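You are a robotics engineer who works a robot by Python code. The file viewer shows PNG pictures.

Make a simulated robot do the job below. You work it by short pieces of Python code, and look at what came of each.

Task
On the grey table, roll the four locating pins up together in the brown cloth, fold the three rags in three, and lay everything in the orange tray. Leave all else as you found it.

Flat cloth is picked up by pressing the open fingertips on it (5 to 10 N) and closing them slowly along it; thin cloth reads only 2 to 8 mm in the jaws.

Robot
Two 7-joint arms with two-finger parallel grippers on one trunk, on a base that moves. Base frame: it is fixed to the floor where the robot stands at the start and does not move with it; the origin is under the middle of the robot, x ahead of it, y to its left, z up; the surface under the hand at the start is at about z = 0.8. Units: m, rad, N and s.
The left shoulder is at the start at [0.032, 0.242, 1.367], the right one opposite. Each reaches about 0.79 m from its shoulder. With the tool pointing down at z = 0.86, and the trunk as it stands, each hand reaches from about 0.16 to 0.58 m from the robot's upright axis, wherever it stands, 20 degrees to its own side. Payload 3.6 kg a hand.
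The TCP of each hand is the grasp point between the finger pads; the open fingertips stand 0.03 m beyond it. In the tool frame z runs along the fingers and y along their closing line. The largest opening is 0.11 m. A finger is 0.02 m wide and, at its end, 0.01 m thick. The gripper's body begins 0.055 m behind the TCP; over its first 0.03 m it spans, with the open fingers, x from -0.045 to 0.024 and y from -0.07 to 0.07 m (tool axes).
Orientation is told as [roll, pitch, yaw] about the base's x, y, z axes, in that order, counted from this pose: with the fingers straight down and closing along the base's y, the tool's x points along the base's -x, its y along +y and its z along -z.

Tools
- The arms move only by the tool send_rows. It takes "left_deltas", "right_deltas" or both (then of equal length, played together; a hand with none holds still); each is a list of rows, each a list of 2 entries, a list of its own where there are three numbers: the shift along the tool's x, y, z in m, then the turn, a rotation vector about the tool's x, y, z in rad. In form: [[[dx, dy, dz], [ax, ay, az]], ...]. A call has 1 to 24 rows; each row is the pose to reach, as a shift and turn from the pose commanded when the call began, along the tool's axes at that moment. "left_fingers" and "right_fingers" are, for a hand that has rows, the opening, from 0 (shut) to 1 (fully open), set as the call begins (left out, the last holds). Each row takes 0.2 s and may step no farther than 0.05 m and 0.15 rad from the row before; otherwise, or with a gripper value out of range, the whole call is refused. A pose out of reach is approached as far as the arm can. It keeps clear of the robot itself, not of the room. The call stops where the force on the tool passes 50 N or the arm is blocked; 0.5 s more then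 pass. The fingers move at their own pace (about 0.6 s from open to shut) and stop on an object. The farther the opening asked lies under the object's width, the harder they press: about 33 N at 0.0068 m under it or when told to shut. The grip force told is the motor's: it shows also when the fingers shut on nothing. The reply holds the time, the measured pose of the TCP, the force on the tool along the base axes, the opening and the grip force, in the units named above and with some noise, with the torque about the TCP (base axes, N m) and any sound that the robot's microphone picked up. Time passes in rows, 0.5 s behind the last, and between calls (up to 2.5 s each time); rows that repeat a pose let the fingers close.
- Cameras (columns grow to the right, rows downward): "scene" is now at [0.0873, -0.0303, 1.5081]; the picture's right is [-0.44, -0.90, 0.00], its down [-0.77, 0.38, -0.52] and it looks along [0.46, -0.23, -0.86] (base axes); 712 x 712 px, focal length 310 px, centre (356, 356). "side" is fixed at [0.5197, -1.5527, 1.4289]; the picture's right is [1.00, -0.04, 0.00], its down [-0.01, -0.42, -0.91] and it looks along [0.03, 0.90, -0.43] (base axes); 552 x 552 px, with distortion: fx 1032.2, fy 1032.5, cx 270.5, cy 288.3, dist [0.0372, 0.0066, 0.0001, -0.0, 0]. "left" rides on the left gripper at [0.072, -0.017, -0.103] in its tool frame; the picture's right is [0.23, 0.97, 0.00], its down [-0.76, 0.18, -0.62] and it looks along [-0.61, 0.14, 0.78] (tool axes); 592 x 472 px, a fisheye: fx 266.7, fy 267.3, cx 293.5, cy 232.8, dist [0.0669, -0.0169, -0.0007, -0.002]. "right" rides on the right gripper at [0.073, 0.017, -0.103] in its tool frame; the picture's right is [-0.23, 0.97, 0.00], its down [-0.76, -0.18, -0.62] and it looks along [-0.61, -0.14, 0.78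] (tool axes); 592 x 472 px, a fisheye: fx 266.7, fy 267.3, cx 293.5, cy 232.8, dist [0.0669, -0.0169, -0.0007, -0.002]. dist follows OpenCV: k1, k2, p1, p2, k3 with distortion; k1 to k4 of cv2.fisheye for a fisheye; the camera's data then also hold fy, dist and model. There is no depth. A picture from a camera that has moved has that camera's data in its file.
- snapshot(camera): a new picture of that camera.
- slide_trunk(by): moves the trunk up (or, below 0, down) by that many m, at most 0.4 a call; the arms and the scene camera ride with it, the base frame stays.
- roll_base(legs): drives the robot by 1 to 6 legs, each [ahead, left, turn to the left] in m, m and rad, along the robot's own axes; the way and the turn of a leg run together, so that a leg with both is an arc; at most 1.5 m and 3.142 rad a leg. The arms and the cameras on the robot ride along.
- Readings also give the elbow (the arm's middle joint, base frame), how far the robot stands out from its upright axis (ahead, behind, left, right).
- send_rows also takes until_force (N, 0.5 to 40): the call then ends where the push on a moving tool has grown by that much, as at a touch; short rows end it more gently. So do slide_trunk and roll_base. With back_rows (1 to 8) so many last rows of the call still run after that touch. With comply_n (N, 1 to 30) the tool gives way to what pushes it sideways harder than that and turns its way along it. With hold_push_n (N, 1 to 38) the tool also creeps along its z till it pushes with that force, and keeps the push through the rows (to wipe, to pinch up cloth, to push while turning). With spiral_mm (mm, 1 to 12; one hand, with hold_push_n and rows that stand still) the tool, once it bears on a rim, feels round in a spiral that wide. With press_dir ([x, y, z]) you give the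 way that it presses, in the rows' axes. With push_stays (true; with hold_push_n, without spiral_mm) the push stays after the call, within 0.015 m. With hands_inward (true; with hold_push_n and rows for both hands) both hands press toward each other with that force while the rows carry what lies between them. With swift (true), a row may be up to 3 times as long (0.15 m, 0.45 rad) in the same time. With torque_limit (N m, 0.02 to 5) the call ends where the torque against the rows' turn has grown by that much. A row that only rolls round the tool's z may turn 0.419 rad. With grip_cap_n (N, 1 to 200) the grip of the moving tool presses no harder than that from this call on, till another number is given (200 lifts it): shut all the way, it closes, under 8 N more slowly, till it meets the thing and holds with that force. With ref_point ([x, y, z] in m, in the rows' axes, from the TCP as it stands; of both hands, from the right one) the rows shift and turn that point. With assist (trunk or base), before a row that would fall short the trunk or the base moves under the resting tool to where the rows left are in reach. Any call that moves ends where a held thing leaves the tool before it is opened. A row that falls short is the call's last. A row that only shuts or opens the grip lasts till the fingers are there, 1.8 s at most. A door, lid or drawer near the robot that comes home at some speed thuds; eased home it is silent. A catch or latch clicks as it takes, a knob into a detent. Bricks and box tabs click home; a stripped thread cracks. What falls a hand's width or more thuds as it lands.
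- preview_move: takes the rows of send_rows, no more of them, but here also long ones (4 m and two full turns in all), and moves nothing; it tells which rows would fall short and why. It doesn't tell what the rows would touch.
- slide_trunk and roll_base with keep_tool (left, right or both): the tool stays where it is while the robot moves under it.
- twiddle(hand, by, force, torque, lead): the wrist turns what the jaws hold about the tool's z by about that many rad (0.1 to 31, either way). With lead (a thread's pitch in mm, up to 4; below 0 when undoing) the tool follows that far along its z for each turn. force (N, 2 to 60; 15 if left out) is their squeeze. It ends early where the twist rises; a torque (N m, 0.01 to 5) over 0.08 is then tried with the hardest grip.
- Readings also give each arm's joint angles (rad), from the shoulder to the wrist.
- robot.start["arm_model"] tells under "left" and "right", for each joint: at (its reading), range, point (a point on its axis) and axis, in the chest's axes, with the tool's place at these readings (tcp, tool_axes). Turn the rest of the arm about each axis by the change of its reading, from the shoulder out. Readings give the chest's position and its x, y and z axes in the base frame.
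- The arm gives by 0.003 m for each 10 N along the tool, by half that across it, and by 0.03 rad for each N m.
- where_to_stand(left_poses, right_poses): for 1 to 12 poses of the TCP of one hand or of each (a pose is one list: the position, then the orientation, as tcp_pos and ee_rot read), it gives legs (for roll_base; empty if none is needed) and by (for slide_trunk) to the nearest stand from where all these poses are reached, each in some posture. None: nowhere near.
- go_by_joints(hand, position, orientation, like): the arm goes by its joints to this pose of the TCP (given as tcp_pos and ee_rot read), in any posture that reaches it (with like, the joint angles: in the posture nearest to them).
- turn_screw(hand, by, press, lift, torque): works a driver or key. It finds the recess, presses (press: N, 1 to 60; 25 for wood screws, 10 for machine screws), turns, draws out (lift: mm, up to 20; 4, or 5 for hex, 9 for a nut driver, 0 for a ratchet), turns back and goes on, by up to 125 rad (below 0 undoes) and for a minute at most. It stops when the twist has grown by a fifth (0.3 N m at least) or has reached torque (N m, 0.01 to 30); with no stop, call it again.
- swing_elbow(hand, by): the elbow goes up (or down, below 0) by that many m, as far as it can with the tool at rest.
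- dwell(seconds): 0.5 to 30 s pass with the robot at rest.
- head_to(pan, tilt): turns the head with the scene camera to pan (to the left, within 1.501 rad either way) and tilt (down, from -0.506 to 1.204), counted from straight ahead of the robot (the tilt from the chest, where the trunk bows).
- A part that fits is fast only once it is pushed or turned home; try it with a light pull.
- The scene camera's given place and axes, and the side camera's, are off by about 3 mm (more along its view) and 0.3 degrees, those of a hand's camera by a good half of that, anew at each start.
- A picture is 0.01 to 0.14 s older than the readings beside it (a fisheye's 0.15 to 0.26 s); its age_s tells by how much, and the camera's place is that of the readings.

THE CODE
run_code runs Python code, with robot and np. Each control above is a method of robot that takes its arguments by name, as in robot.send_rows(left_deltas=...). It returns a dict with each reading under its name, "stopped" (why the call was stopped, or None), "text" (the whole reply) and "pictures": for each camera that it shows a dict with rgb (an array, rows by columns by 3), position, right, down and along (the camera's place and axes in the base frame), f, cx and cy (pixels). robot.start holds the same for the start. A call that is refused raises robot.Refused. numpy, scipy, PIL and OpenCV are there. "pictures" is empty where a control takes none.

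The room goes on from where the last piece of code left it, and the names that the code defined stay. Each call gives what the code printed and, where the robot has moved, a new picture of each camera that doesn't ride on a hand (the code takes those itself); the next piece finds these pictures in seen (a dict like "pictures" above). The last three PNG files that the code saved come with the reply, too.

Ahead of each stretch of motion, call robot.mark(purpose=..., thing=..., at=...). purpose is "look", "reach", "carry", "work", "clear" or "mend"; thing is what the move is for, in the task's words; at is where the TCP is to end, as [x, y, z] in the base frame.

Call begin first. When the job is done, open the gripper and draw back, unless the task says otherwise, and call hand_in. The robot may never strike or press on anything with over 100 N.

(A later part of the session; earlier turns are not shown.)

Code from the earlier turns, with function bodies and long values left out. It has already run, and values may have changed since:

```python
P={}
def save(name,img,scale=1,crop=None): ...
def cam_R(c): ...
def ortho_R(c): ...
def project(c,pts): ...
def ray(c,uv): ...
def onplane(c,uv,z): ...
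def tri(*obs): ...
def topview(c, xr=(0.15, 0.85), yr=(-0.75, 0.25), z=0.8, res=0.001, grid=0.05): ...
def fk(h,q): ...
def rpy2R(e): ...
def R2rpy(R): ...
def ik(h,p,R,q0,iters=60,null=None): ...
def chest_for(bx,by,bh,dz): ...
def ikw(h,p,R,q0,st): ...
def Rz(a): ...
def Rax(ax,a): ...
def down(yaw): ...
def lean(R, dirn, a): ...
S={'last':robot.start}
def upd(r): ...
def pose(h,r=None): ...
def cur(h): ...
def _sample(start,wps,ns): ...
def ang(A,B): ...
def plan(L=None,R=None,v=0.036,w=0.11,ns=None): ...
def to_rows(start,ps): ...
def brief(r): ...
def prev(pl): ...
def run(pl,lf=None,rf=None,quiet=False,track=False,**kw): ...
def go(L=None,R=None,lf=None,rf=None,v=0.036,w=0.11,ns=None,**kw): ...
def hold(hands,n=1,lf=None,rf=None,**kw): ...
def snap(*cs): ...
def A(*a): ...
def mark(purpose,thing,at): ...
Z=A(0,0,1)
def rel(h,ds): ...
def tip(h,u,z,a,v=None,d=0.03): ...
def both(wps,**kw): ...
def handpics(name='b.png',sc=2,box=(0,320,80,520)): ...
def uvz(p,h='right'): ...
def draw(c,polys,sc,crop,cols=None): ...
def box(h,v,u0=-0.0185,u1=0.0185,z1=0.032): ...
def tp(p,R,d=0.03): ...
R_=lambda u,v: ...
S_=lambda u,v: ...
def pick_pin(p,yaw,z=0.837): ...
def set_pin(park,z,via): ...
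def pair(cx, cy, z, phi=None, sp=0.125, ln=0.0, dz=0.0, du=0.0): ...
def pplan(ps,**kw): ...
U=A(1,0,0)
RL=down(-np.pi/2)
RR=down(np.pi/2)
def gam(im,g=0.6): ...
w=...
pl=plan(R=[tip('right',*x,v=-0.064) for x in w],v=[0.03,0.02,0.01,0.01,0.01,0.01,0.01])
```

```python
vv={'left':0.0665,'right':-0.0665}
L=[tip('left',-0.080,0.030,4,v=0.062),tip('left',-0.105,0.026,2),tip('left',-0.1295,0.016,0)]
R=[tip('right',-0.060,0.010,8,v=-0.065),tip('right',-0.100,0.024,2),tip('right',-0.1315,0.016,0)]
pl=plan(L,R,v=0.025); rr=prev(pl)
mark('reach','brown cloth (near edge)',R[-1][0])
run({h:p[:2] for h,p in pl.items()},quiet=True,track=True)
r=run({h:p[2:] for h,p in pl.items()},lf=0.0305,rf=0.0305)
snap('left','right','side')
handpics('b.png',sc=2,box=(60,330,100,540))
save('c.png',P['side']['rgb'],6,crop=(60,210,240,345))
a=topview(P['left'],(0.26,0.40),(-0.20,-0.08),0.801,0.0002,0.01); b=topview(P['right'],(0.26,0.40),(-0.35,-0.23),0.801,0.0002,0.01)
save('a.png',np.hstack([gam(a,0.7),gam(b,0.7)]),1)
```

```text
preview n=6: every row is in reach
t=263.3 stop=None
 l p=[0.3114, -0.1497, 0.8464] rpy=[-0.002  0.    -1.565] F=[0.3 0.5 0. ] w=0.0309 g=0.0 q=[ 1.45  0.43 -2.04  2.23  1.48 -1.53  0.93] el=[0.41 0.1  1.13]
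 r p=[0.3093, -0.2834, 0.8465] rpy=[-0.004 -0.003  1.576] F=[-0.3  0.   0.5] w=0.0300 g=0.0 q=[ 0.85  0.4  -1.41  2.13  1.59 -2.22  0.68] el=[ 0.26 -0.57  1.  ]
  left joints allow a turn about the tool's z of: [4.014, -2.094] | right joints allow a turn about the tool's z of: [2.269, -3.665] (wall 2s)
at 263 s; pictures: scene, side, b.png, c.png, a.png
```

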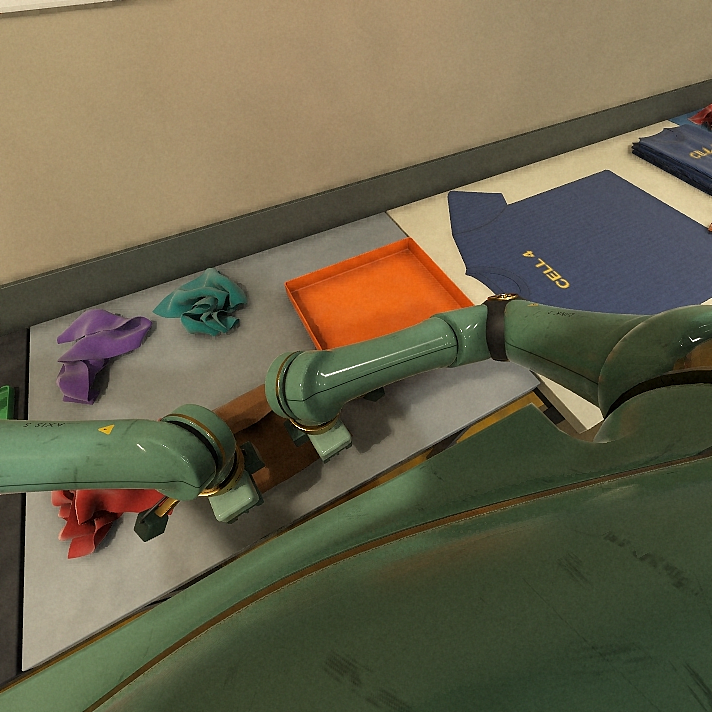

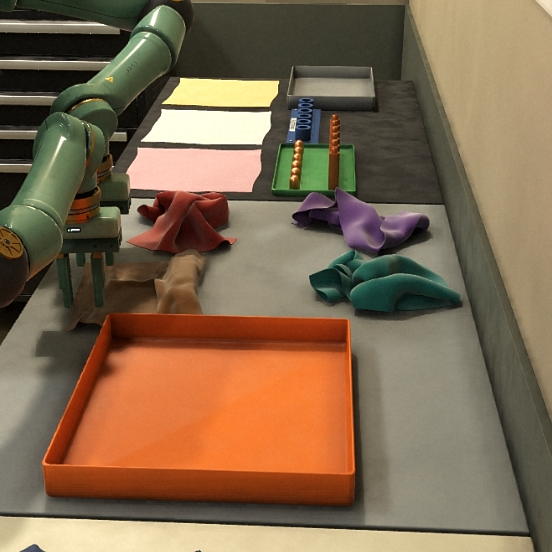

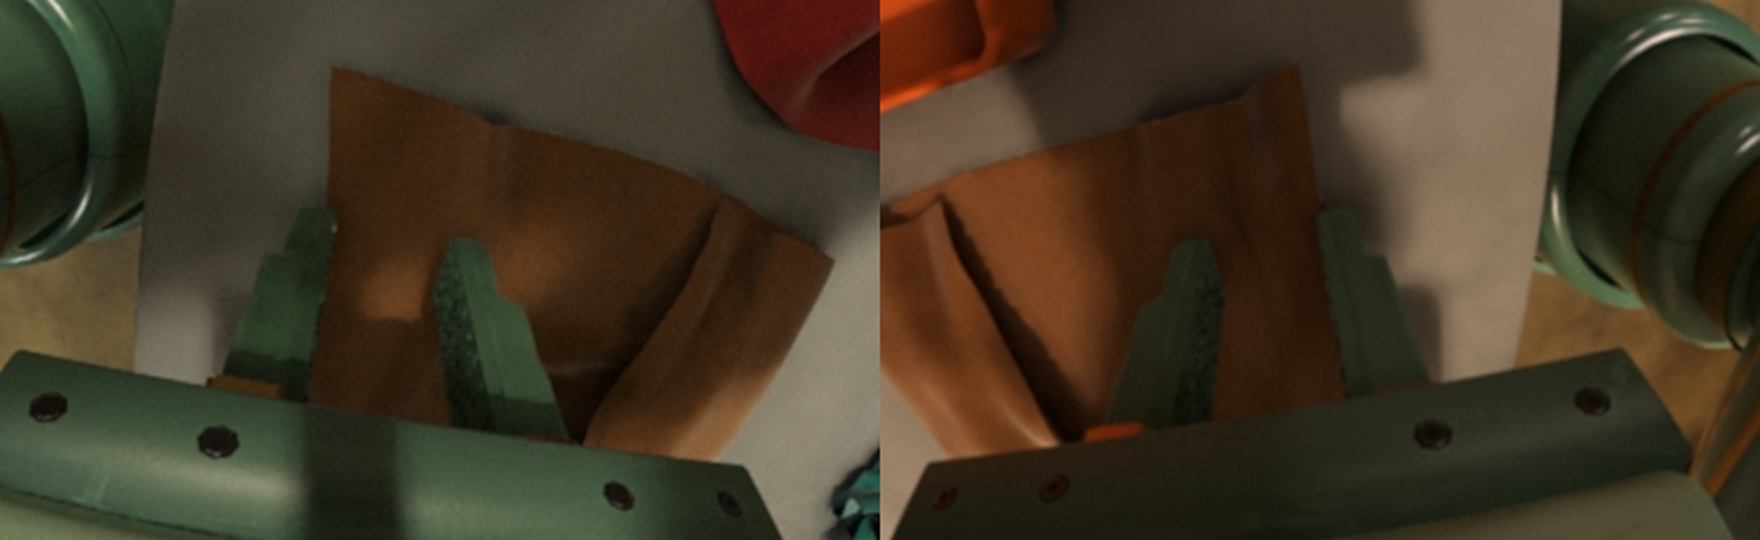

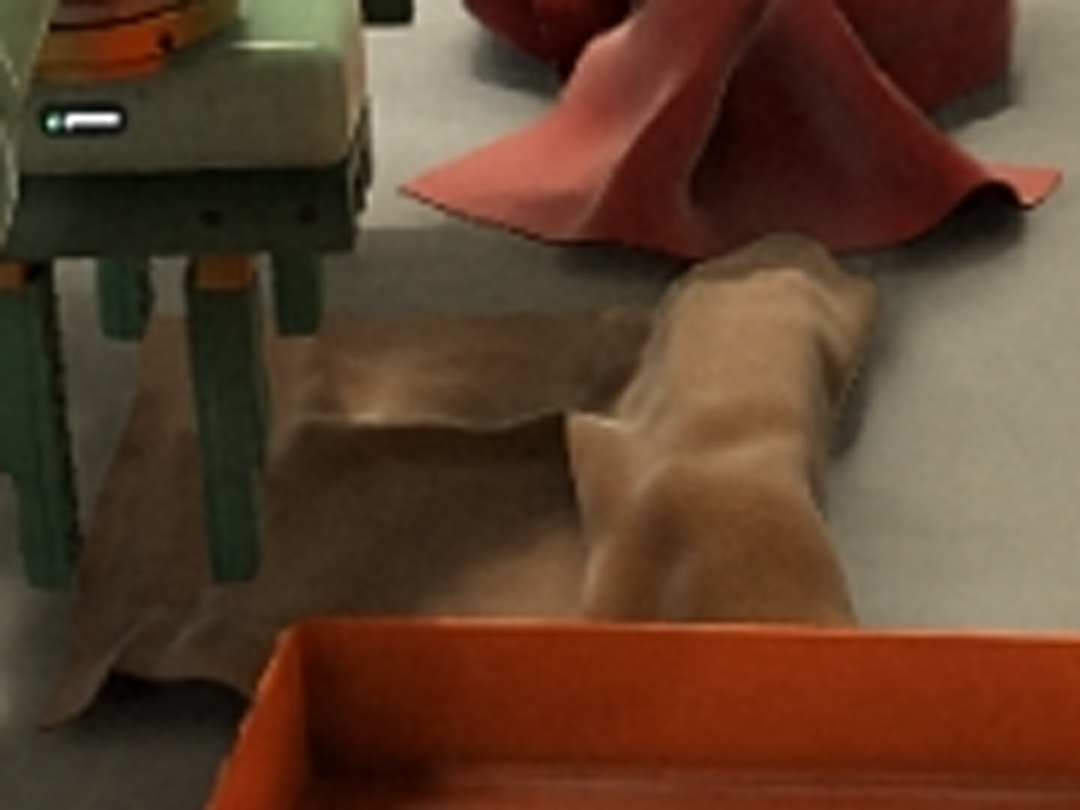

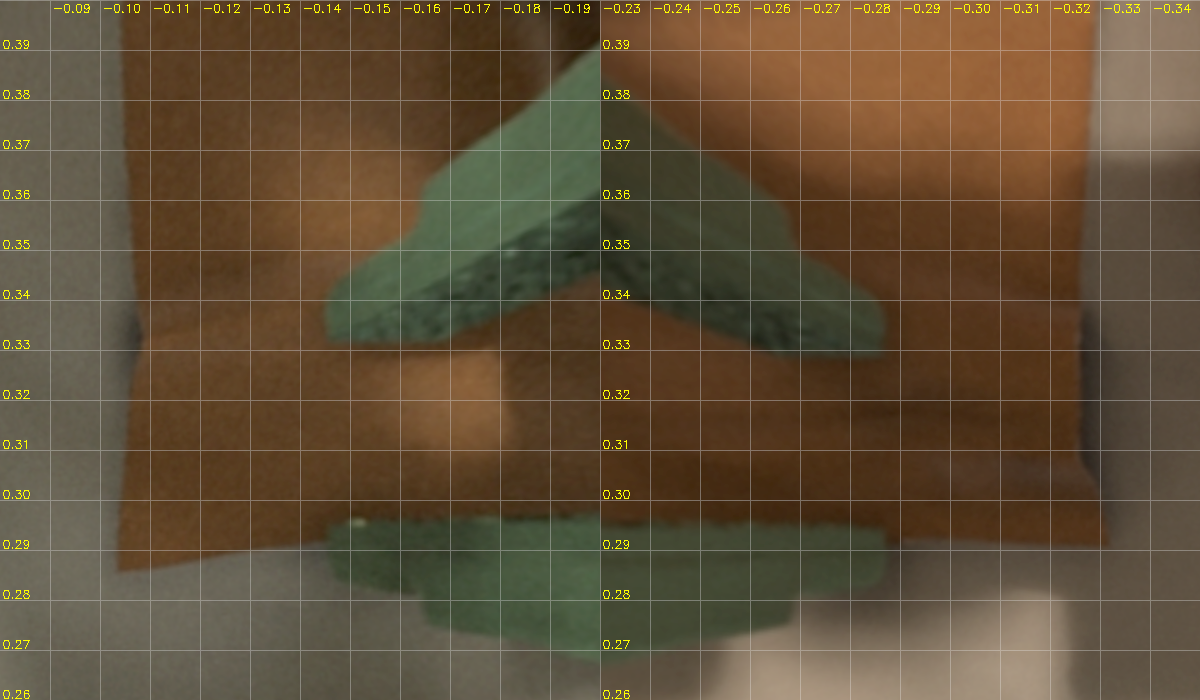

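```python
mark('reach','brown cloth (near edge)',A(0.3125,-0.283,0.831))
go(L=[(A(0.313,-0.150,0.834),RL)],R=[(A(0.3125,-0.283,0.8345),RR)],v=0.01,quiet=True)
r=hold(('left','right'),5,hold_push_n=6)
mark('work','brown cloth (pinch the near edge)',A(0.327,-0.283,0.831))
ds=[U*0.015*min(1,(i+1)/6.5) if i<6 else U*(0.0138+0.0006*(i-5)) for i in range(8)]
r=run({h:rel(h,ds) for h in ('left','right')},lf=0,rf=0,hold_push_n=6,grip_cap_n=7.5)
snap('left','right','side')
handpics('b.png',sc=2,box=(60,330,100,540))
```

```text
t=265.3 stop=None
 l p=[0.3129, -0.1503, 0.8298] rpy=[-0.004  0.    -1.565] F=[0.  1.3 8. ] w=0.0309 g=0.4 q=[ 1.41  0.42 -2.05  2.18  1.44 -1.51  0.9 ] el=[0.41 0.1  1.12]
 r p=[0.3131, -0.2831, 0.831] rpy=[-0.004 -0.005  1.576] F=[ 0.9 -0.1  7.1] w=0.0298 g=0.0 q=[ 0.82  0.4  -1.4   2.08  1.52 -2.18  0.61] el=[ 0.25 -0.56  0.99]
  left joints allow a turn about the tool's z of: [4.014, -2.094] | right joints allow a turn about the tool's z of: [2.269, -3.491] (wall 18s)
t=267.3 stop=None
 l p=[0.3279, -0.1509, 0.8303] rpy=[ 0.002 -0.002 -1.567] F=[-0.8  0.6  5.6] w=0.0045 g=21.5 q=[ 1.42  0.44 -2.03  2.15  1.45 -1.49  0.84] el=[0.41 0.11 1.12]
 r p=[0.3272, -0.2827, 0.8309] rpy=[ 0.    -0.005  1.574] F=[-1.4  0.   6.1] w=0.0018 g=29.6 q=[ 0.83  0.38 -1.38  2.04  1.53 -2.16  0.57] el=[ 0.26 -0.56  0.99]
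  left joints allow a turn about the tool's z of: [3.84, -2.094] | right joints allow a turn about the tool's z of: [2.443, -3.491] (wall 34s)
at 267 s; pictures: scene, side, b.png
```

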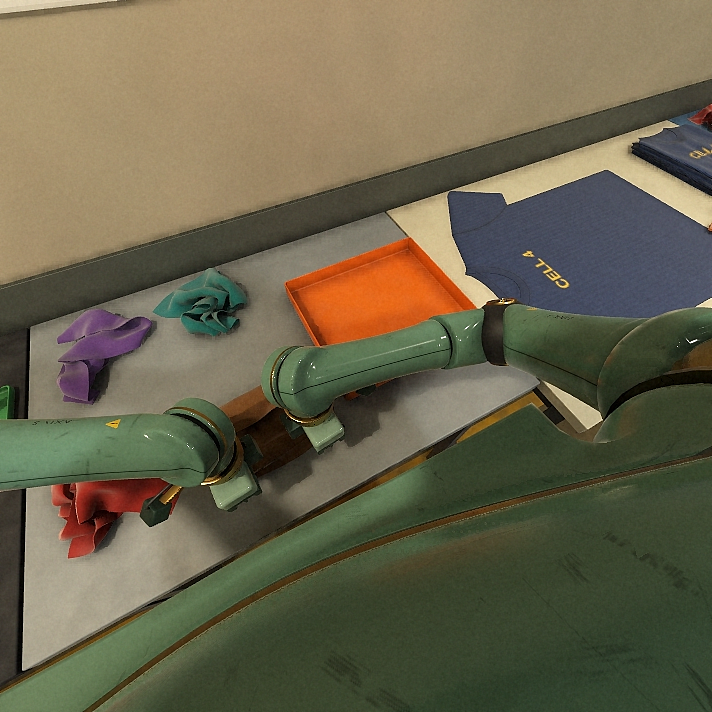

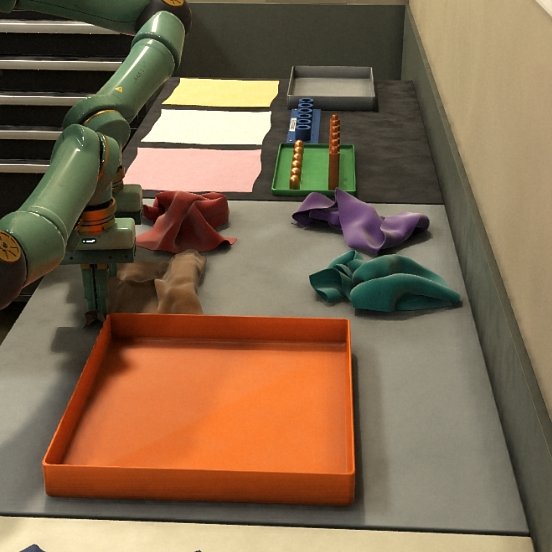

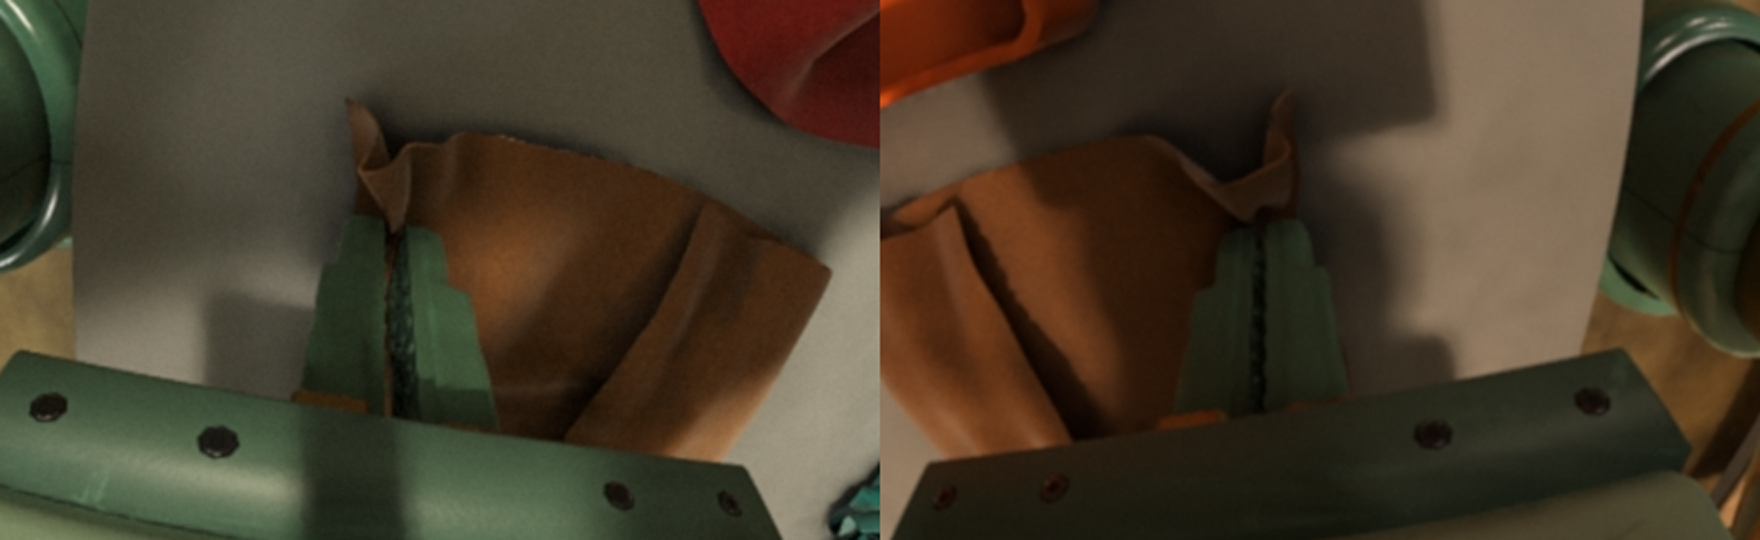

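```python
pl=plan(**both([(-0.100,0.03,0),(-0.067,0.070,-8),(-0.022,0.086,-15),(0.013,0.072,-22),(0.034,0.046,-26)]),v=0.025)
rr=prev(pl)
mark('work','brown cloth (wind it over the pins)',pl['right'][-1][0])
r=run(pl,grip_cap_n=200)
snap('left','right','side')
handpics('b.png',sc=2,box=(60,330,100,540))
save('c.png',P['side']['rgb'],6,crop=(110,210,260,335))
```

```text
preview n=12: every row is in reach
t=270.3 stop=None
 l p=[0.4883, -0.1512, 0.8712] rpy=[-0.457  0.002 -1.572] F=[-0.2 -2.   0.3] w=0.0020 g=13.4 q=[ 1.49  0.34 -1.82  1.28  2.41 -1.74 -0.04] el=[0.42 0.07 1.15]
 r p=[0.4888, -0.2837, 0.873] rpy=[0.456 0.002 1.567] F=[-0.8  3.2  0.6] w=0.0018 g=29.8 q=[ 1.19  0.03 -1.23  0.96  2.18 -2.36  0.1 ] el=[ 0.35 -0.46  1.07]
  left joints allow a turn about the tool's z of: [3.491, -3.491] | right joints allow a turn about the tool's z of: [3.491, -3.316] (wall 52s)
at 270 s; pictures: scene, side, b.png, c.png
```

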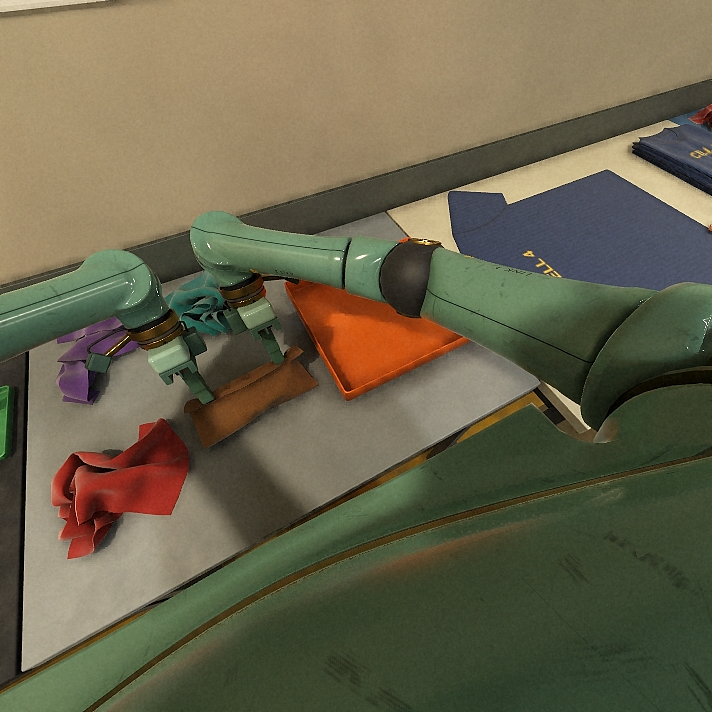

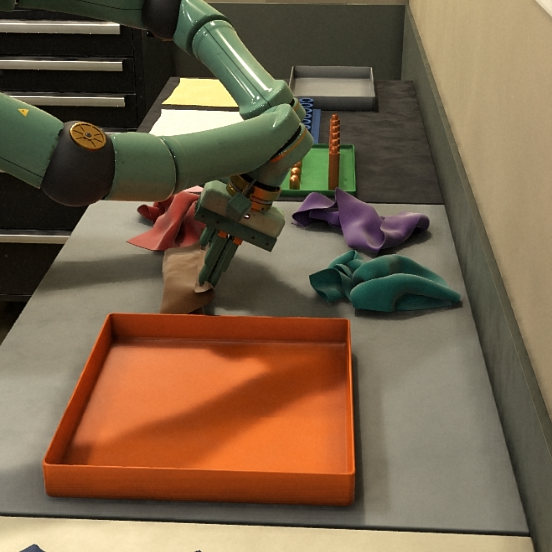

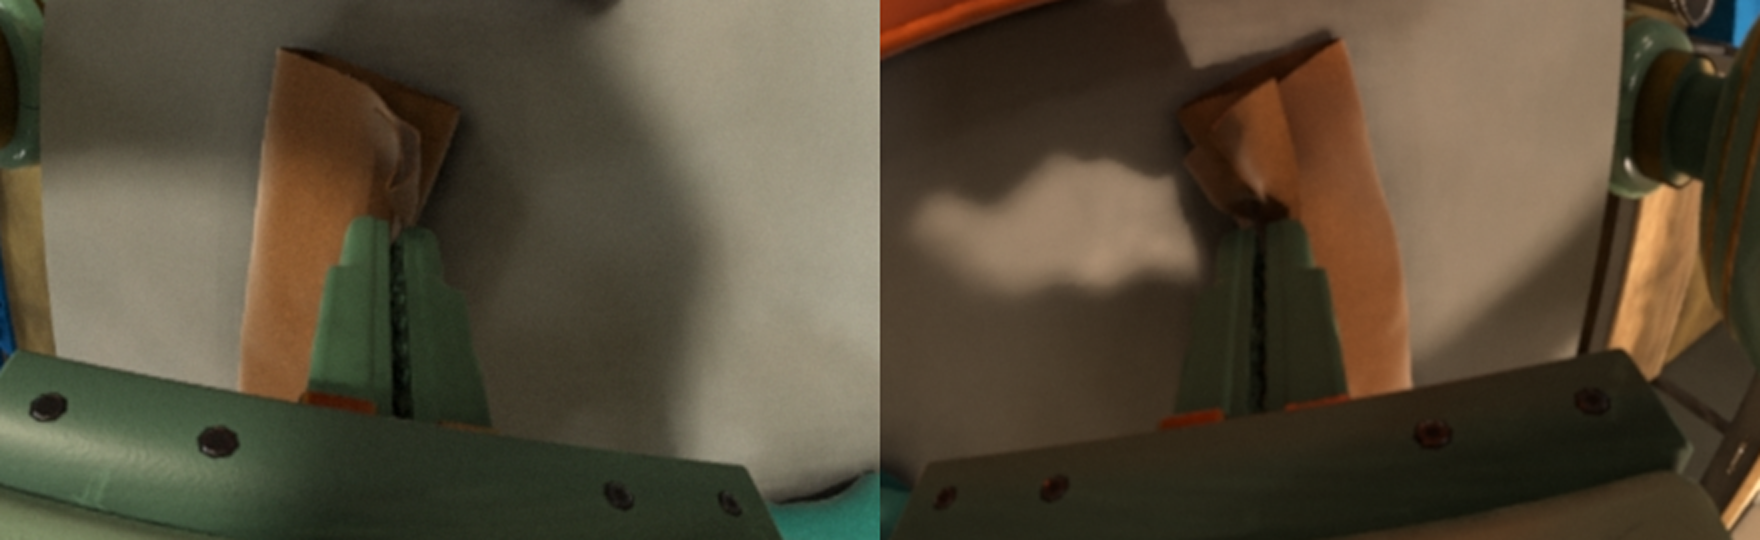

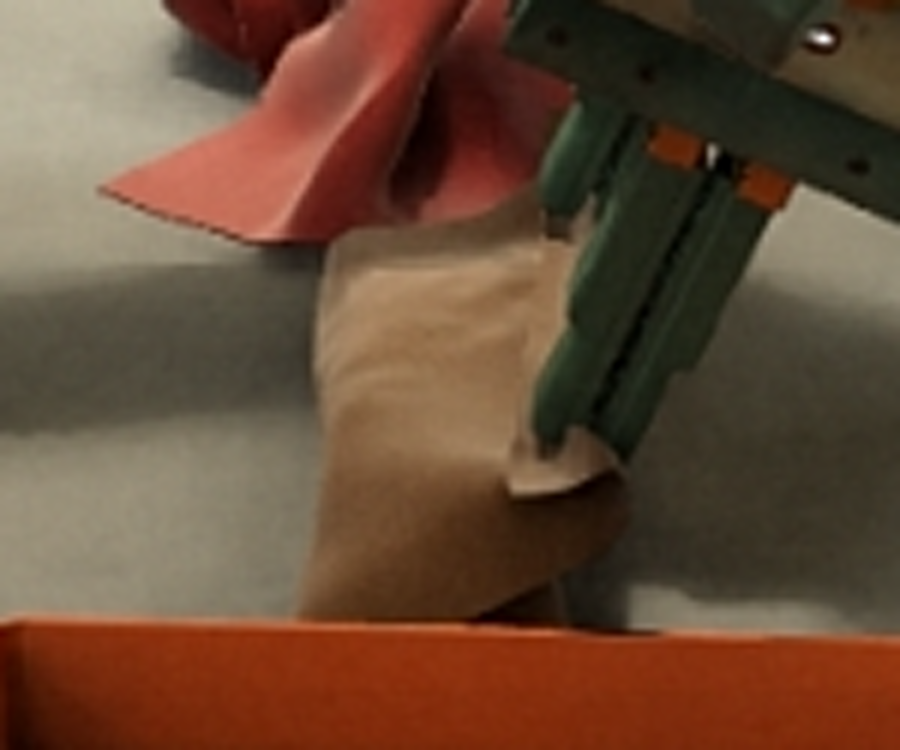

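```python
pl=plan(**both([(0.043,0.036,-27),(0.046,0.023,-27)],v=None),v=0.008)
r=run(pl)
r=run(plan(**both([(0.046,0.021,-27)]),ns=[2]),lf=0.016,rf=0.016)
snap('left','right','side')
save('a.png',np.hstack([gam(P['left']['rgb'][50:260,190:400],0.7),gam(P['right']['rgb'][50:260,180:390],0.7)]),4)
save('c.png',P['side']['rgb'],6,crop=(110,210,260,335))
```

```text
t=271.4 stop=None
 l p=[0.5005, -0.1497, 0.8499] rpy=[-0.473 -0.004 -1.569] F=[-0.2 -2.3  0.6] w=0.0020 g=13.8 q=[ 1.44  0.3  -1.81  1.15  2.41 -1.76 -0.12] el=[0.42 0.06 1.13]
 r p=[0.4994, -0.2821, 0.8508] rpy=[ 0.469 -0.002  1.565] F=[-0.8  3.5  0.8] w=0.0018 g=29.6 q=[ 1.18 -0.06 -1.2   0.77  2.07 -2.3  -0.05] el=[ 0.34 -0.44  1.07]
  left joints allow a turn about the tool's z of: [3.491, -3.491] | right joints allow a turn about the tool's z of: [3.316, -3.142] (wall 26s)
t=272.3 stop=None
 l p=[0.5004, -0.1486, 0.8484] rpy=[-0.47   0.003 -1.569] F=[-0.1  0.6  0.4] w=0.0159 g=0.0 q=[ 1.43  0.3  -1.81  1.15  2.4  -1.75 -0.11] el=[0.42 0.06 1.13]
 r p=[0.4998, -0.2831, 0.8483] rpy=[0.463 0.002 1.574] F=[-0.5  0.3  0.6] w=0.0158 g=0.0 q=[ 1.17 -0.06 -1.2   0.77  2.05 -2.3  -0.06] el=[ 0.34 -0.44  1.07]
  left joints allow a turn about the tool's z of: [3.491, -3.491] | right joints allow a turn about the tool's z of: [3.316, -2.967] (wall 20s)
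at 272 s; pictures: scene, side, a.png, c.png
```

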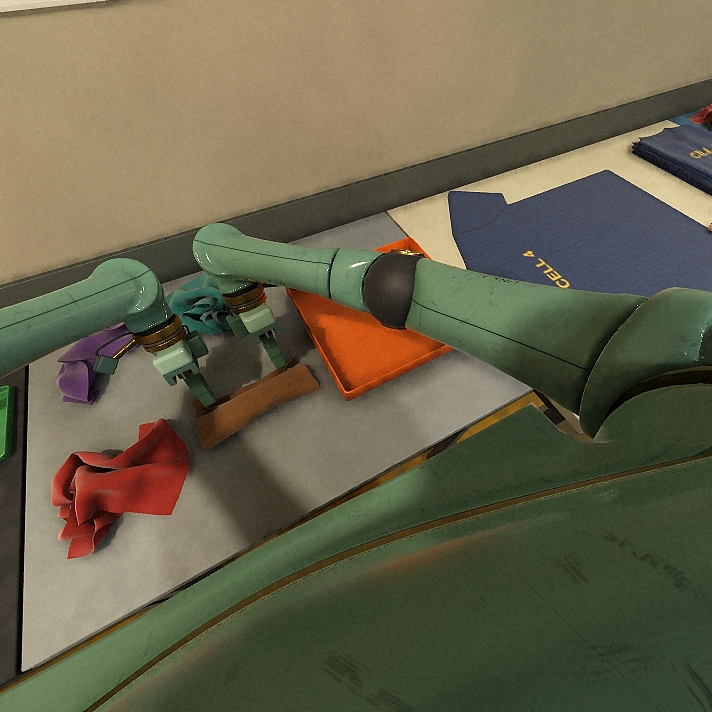

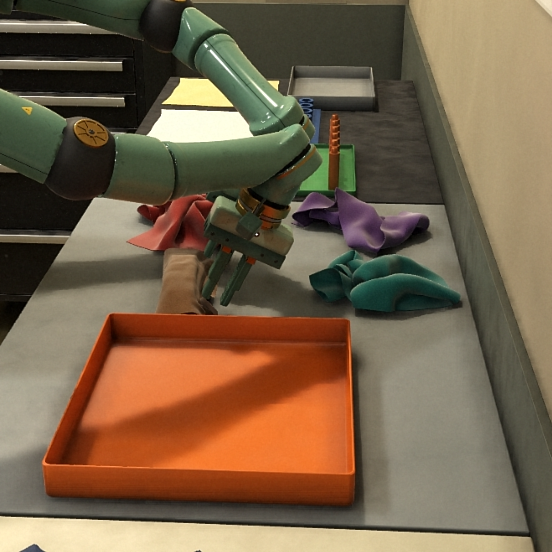

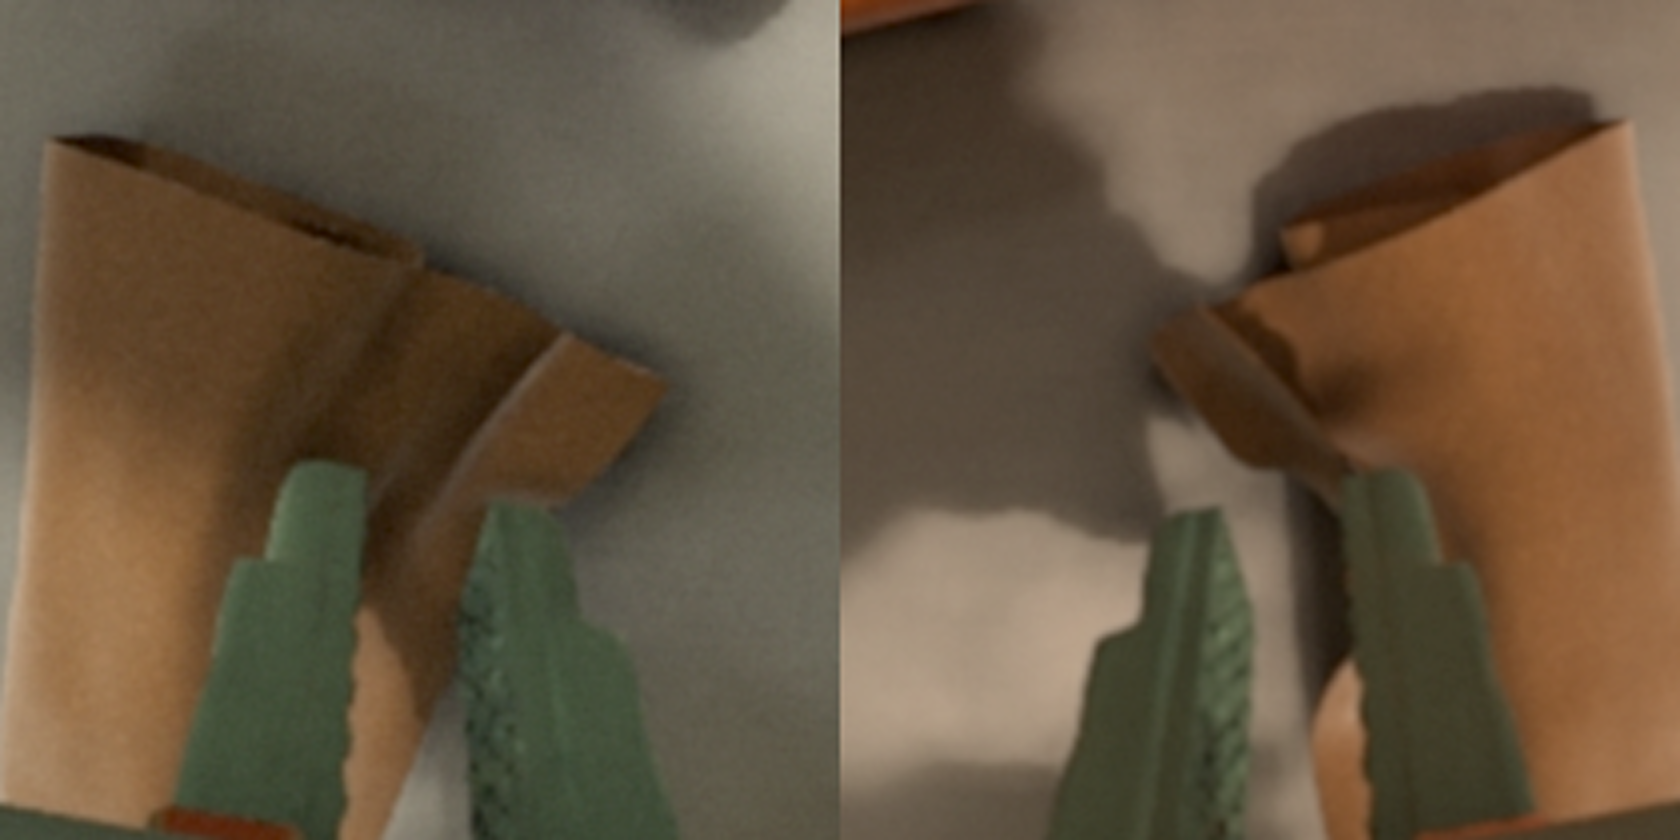

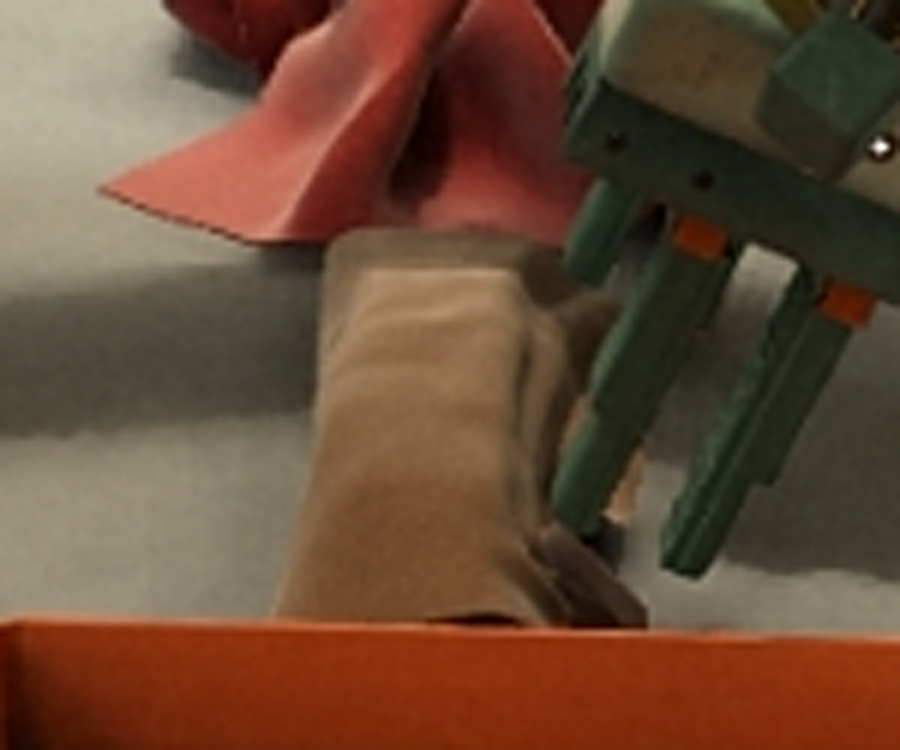

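```python
pl=plan(**both([(0.046,0.018,-17),(0.049,0.010,-7),(0.057,0.0035,0),(0.080,0.003,3),(0.086,0.020,2)]),v=0.012)
print(len(pl['left'])); rr=prev(pl)
mark('work','brown cloth (smooth the loose end)',pl['right'][-1][0])
r=run(pl)
snap('left','right','side')
save('a.png',np.hstack([gam(P['left']['rgb'][50:290,120:400],0.7),gam(P['right']['rgb'][50:290,180:460],0.7)]),3)
save('c.png',P['side']['rgb'],6,crop=(110,210,260,335))
```

```text
10
preview n=10: every row is in reach
t=274.7 stop=None
 l p=[0.5249, -0.1482, 0.8507] rpy=[ 0.038 -0.004 -1.571] F=[0.4 0.5 0. ] w=0.0159 g=0.0 q=[ 1.49  0.43 -1.85  1.56  1.74 -1.41  0.15] el=[0.42 0.1  1.15]
 r p=[0.5251, -0.2834, 0.8506] rpy=[-0.044  0.     1.571] F=[-0.3  0.1  0.3] w=0.0158 g=0.1 q=[ 1.05  0.14 -1.18  1.32  1.5  -1.97 -0.02] el=[ 0.32 -0.5   1.04]
  left joints allow a turn about the tool's z of: [3.142, -3.142] | right joints allow a turn about the tool's z of: [2.967, -2.967] (wall 47s)
at 275 s; pictures: scene, side, a.png, c.png
```

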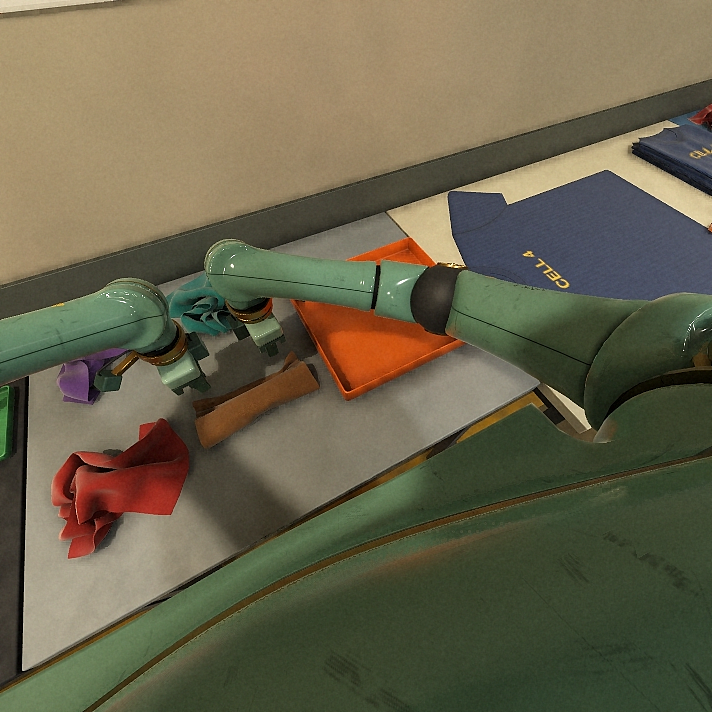

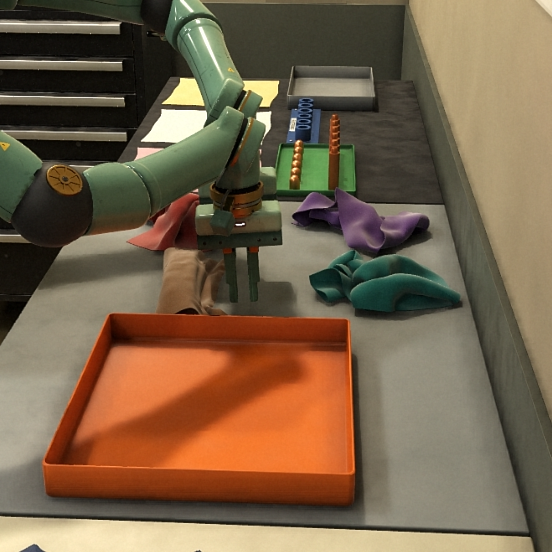

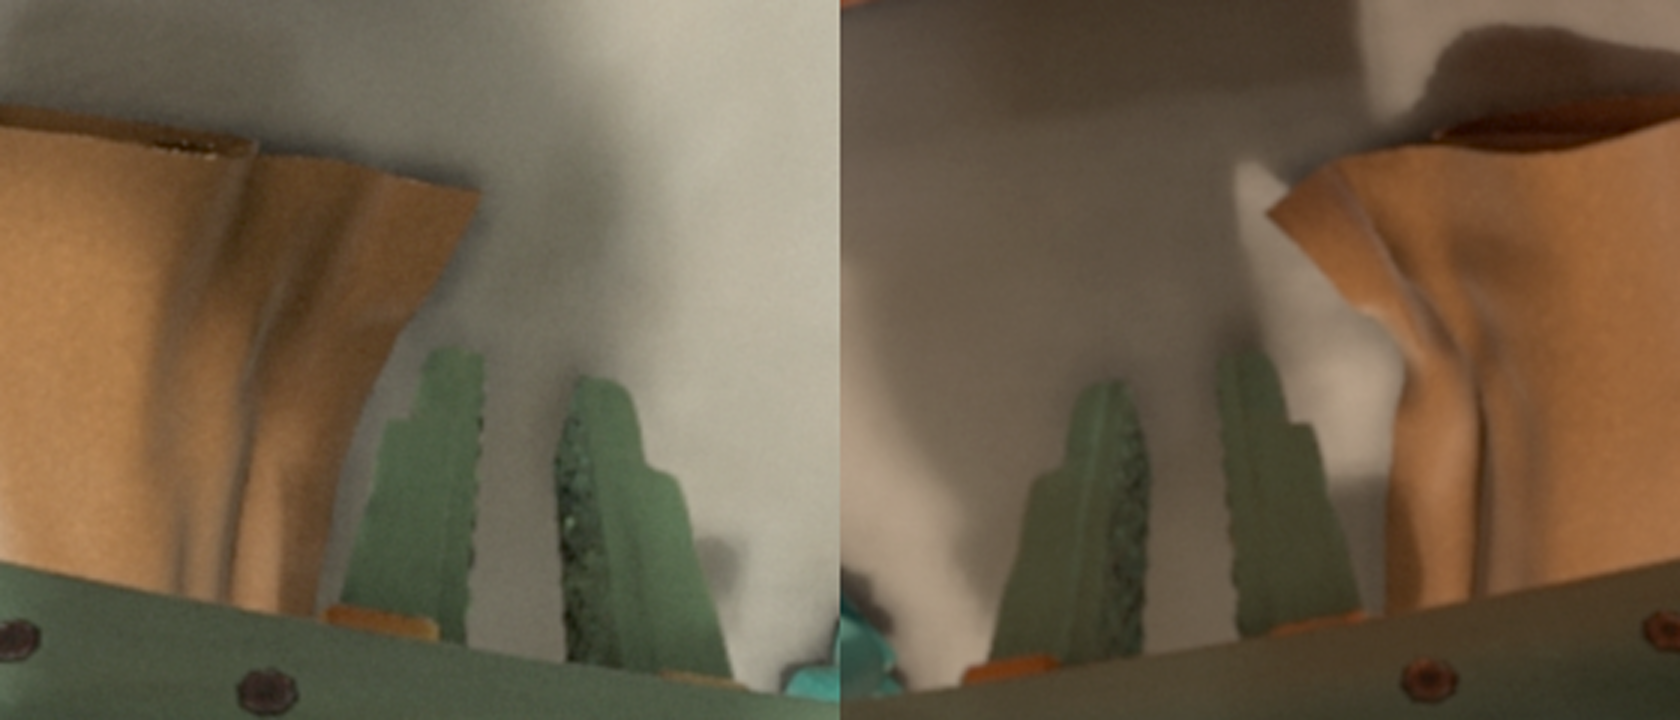

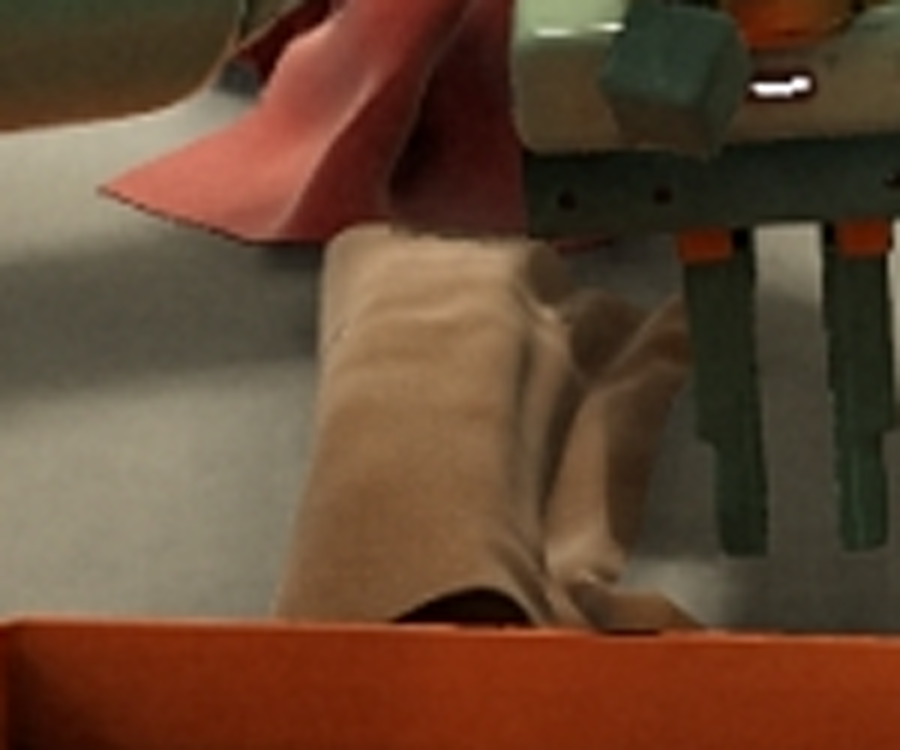

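```python
snap('scene')
a=topview(P['left'],(0.39,0.53),(-0.22,-0.08),0.808,0.0002,0.01); b=topview(P['right'],(0.39,0.53),(-0.35,-0.21),0.808,0.0002,0.01)
save('a.png',np.hstack([gam(a,0.7),gam(b,0.7)]),1)
save('b.png',gam(topview(P['scene'],(0.38,0.54),(-0.36,-0.07),0.815,0.00025,0.01),0.8),1)
print(S.keys() if isinstance(S,dict) else type(S))
print(r['text'])
```

```text
dict_keys(['last'])
clock: 274.7
left_tcp_pos: [0.5249, -0.1482, 0.8507]
left_ee_rot: [0.038, -0.004, -1.571]
left_ft_force: [0.4, 0.5, 0.0]
left_moment: [-0.07, 0.05, -0.01]
left_grip_width: 0.0159
left_grasp_force: 0.0
left_joint angles: [1.489, 0.429, -1.852, 1.555, 1.745, -1.414, 0.147]
left_elbow: [0.4182, 0.102, 1.149]
right_tcp_pos: [0.5251, -0.2834, 0.8506]
right_ee_rot: [-0.044, 0.0, 1.571]
right_ft_force: [-0.3, 0.1, 0.3]
right_moment: [-0.03, -0.05, 0.01]
right_grip_width: 0.0158
right_grasp_force: 0.1
right_joint angles: [1.054, 0.143, -1.18, 1.316, 1.503, -1.974, -0.017]
right_elbow: [0.3211, -0.497, 1.0387]
left joints allow a turn about the tool's z of: [3.142, -3.142]
right joints allow a turn about the tool's z of: [2.967, -2.967]
trunk travel left (down, up): [-0.331, 0.432]
robot x, y, heading: [0.0292, -0.2052, -0.113]
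stands out: [0.56, 0.32, 0.42, 0.33]
chest position: [0.0743, -0.2075, 1.2182]
chest axes: [[0.9864, -0.1112, -0.1212], [0.112, 0.9937, -0.0002], [0.1204, -0.0134, 0.9926]]
head pan, tilt: [-0.461, 1.028]
at 275 s; pictures: a.png, b.png
```

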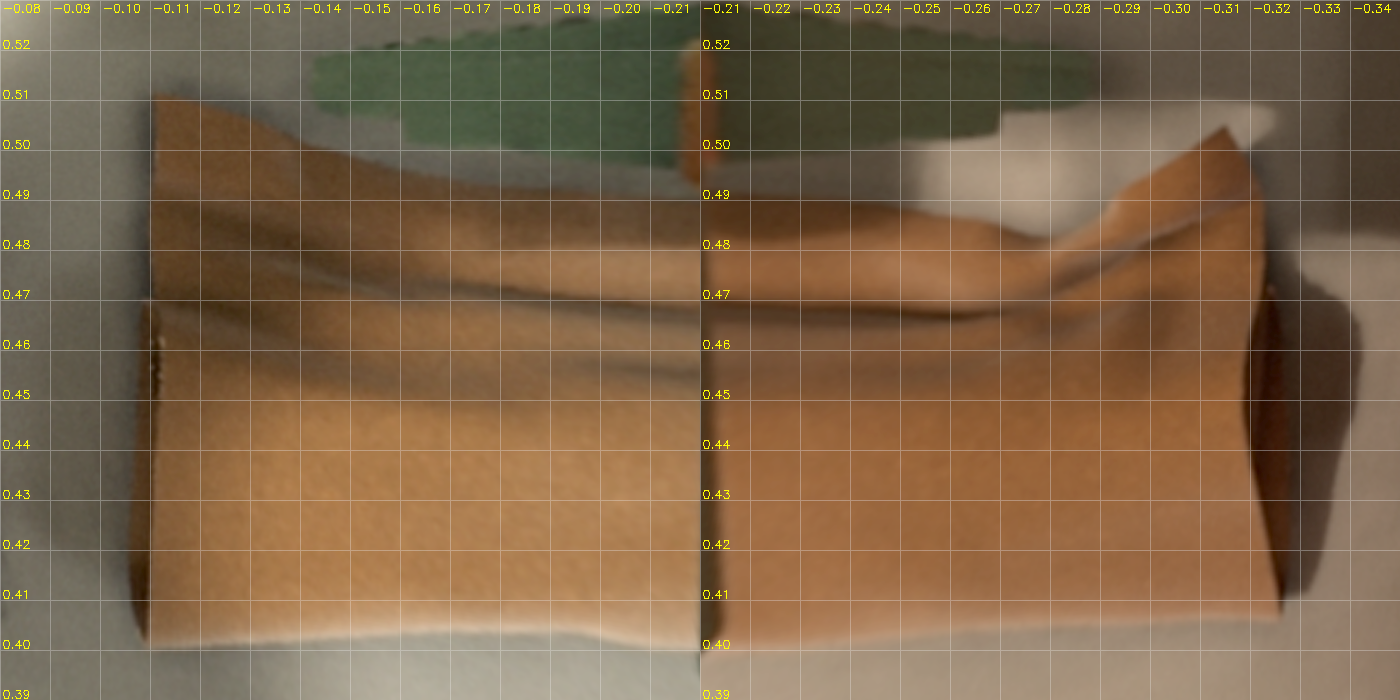

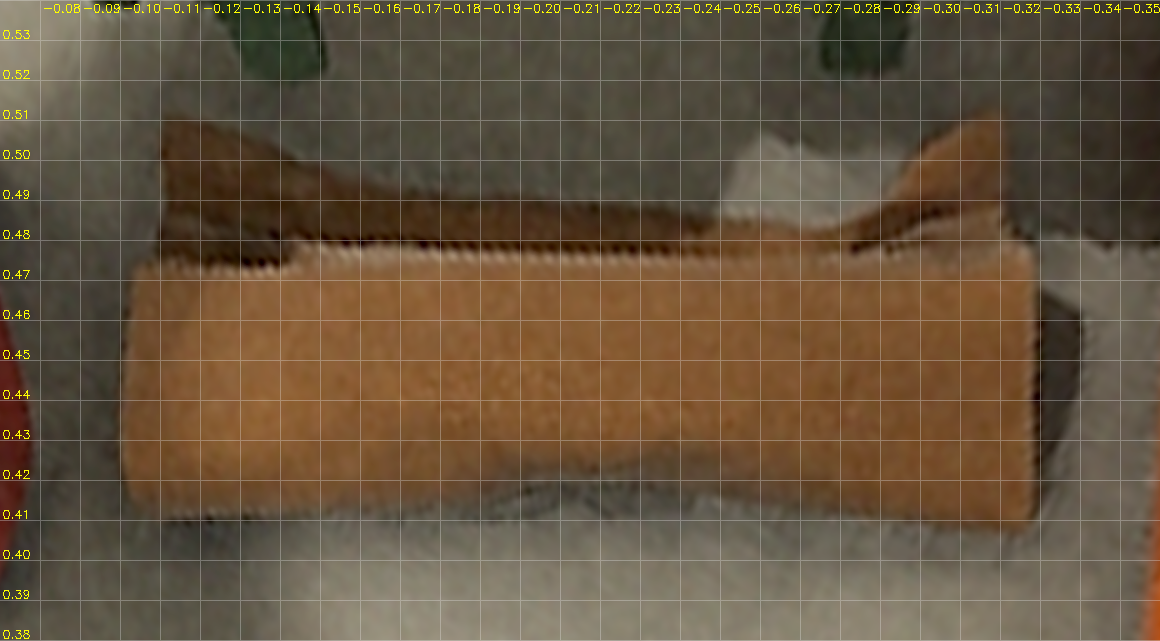

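```python
vv={'left':0.0895,'right':-0.0885}
L=[tip('left',0.070,0.052,0,v=0.075),tip('left',0.02,0.056,0),tip('left',-0.001,0.042,0),tip('left',-0.001,0.020,0)]
R=[tip('right',0.070,0.052,0,v=-0.074),tip('right',0.02,0.056,0),tip('right',0.000,0.042,0),tip('right',0.000,0.020,0)]
pl=plan(L,R,v=[0.035,0.03,0.025,0.015]); rr=prev(pl)
mark('reach','roll of pins (both ends)',R[-1][0]-0.018*Z)
r=run(pl,lf=0.078,rf=0.078)
snap('left','right','side')
handpics('b.png',sc=2,box=(60,330,100,540))
```

```text
preview n=8: every row is in reach
t=276.7 stop=None
 l p=[0.4399, -0.1277, 0.8503] rpy=[-0.004  0.007 -1.571] F=[0.4 0.3 0.1] w=0.0780 g=0.1 q=[ 1.52  0.54 -1.94  1.9   1.67 -1.42  0.4 ] el=[0.41 0.14 1.16]
 r p=[0.4402, -0.3048, 0.8497] rpy=[-0.004  0.002  1.572] F=[-0.5  0.   0.3] w=0.0784 g=0.1 q=[ 0.97  0.34 -1.24  1.72  1.61 -2.1   0.25] el=[ 0.29 -0.55  1.02]
  left joints allow a turn about the tool's z of: [3.316, -2.618] | right joints allow a turn about the tool's z of: [2.618, -3.142] (wall 9s)
at 277 s; pictures: scene, side, b.png
```

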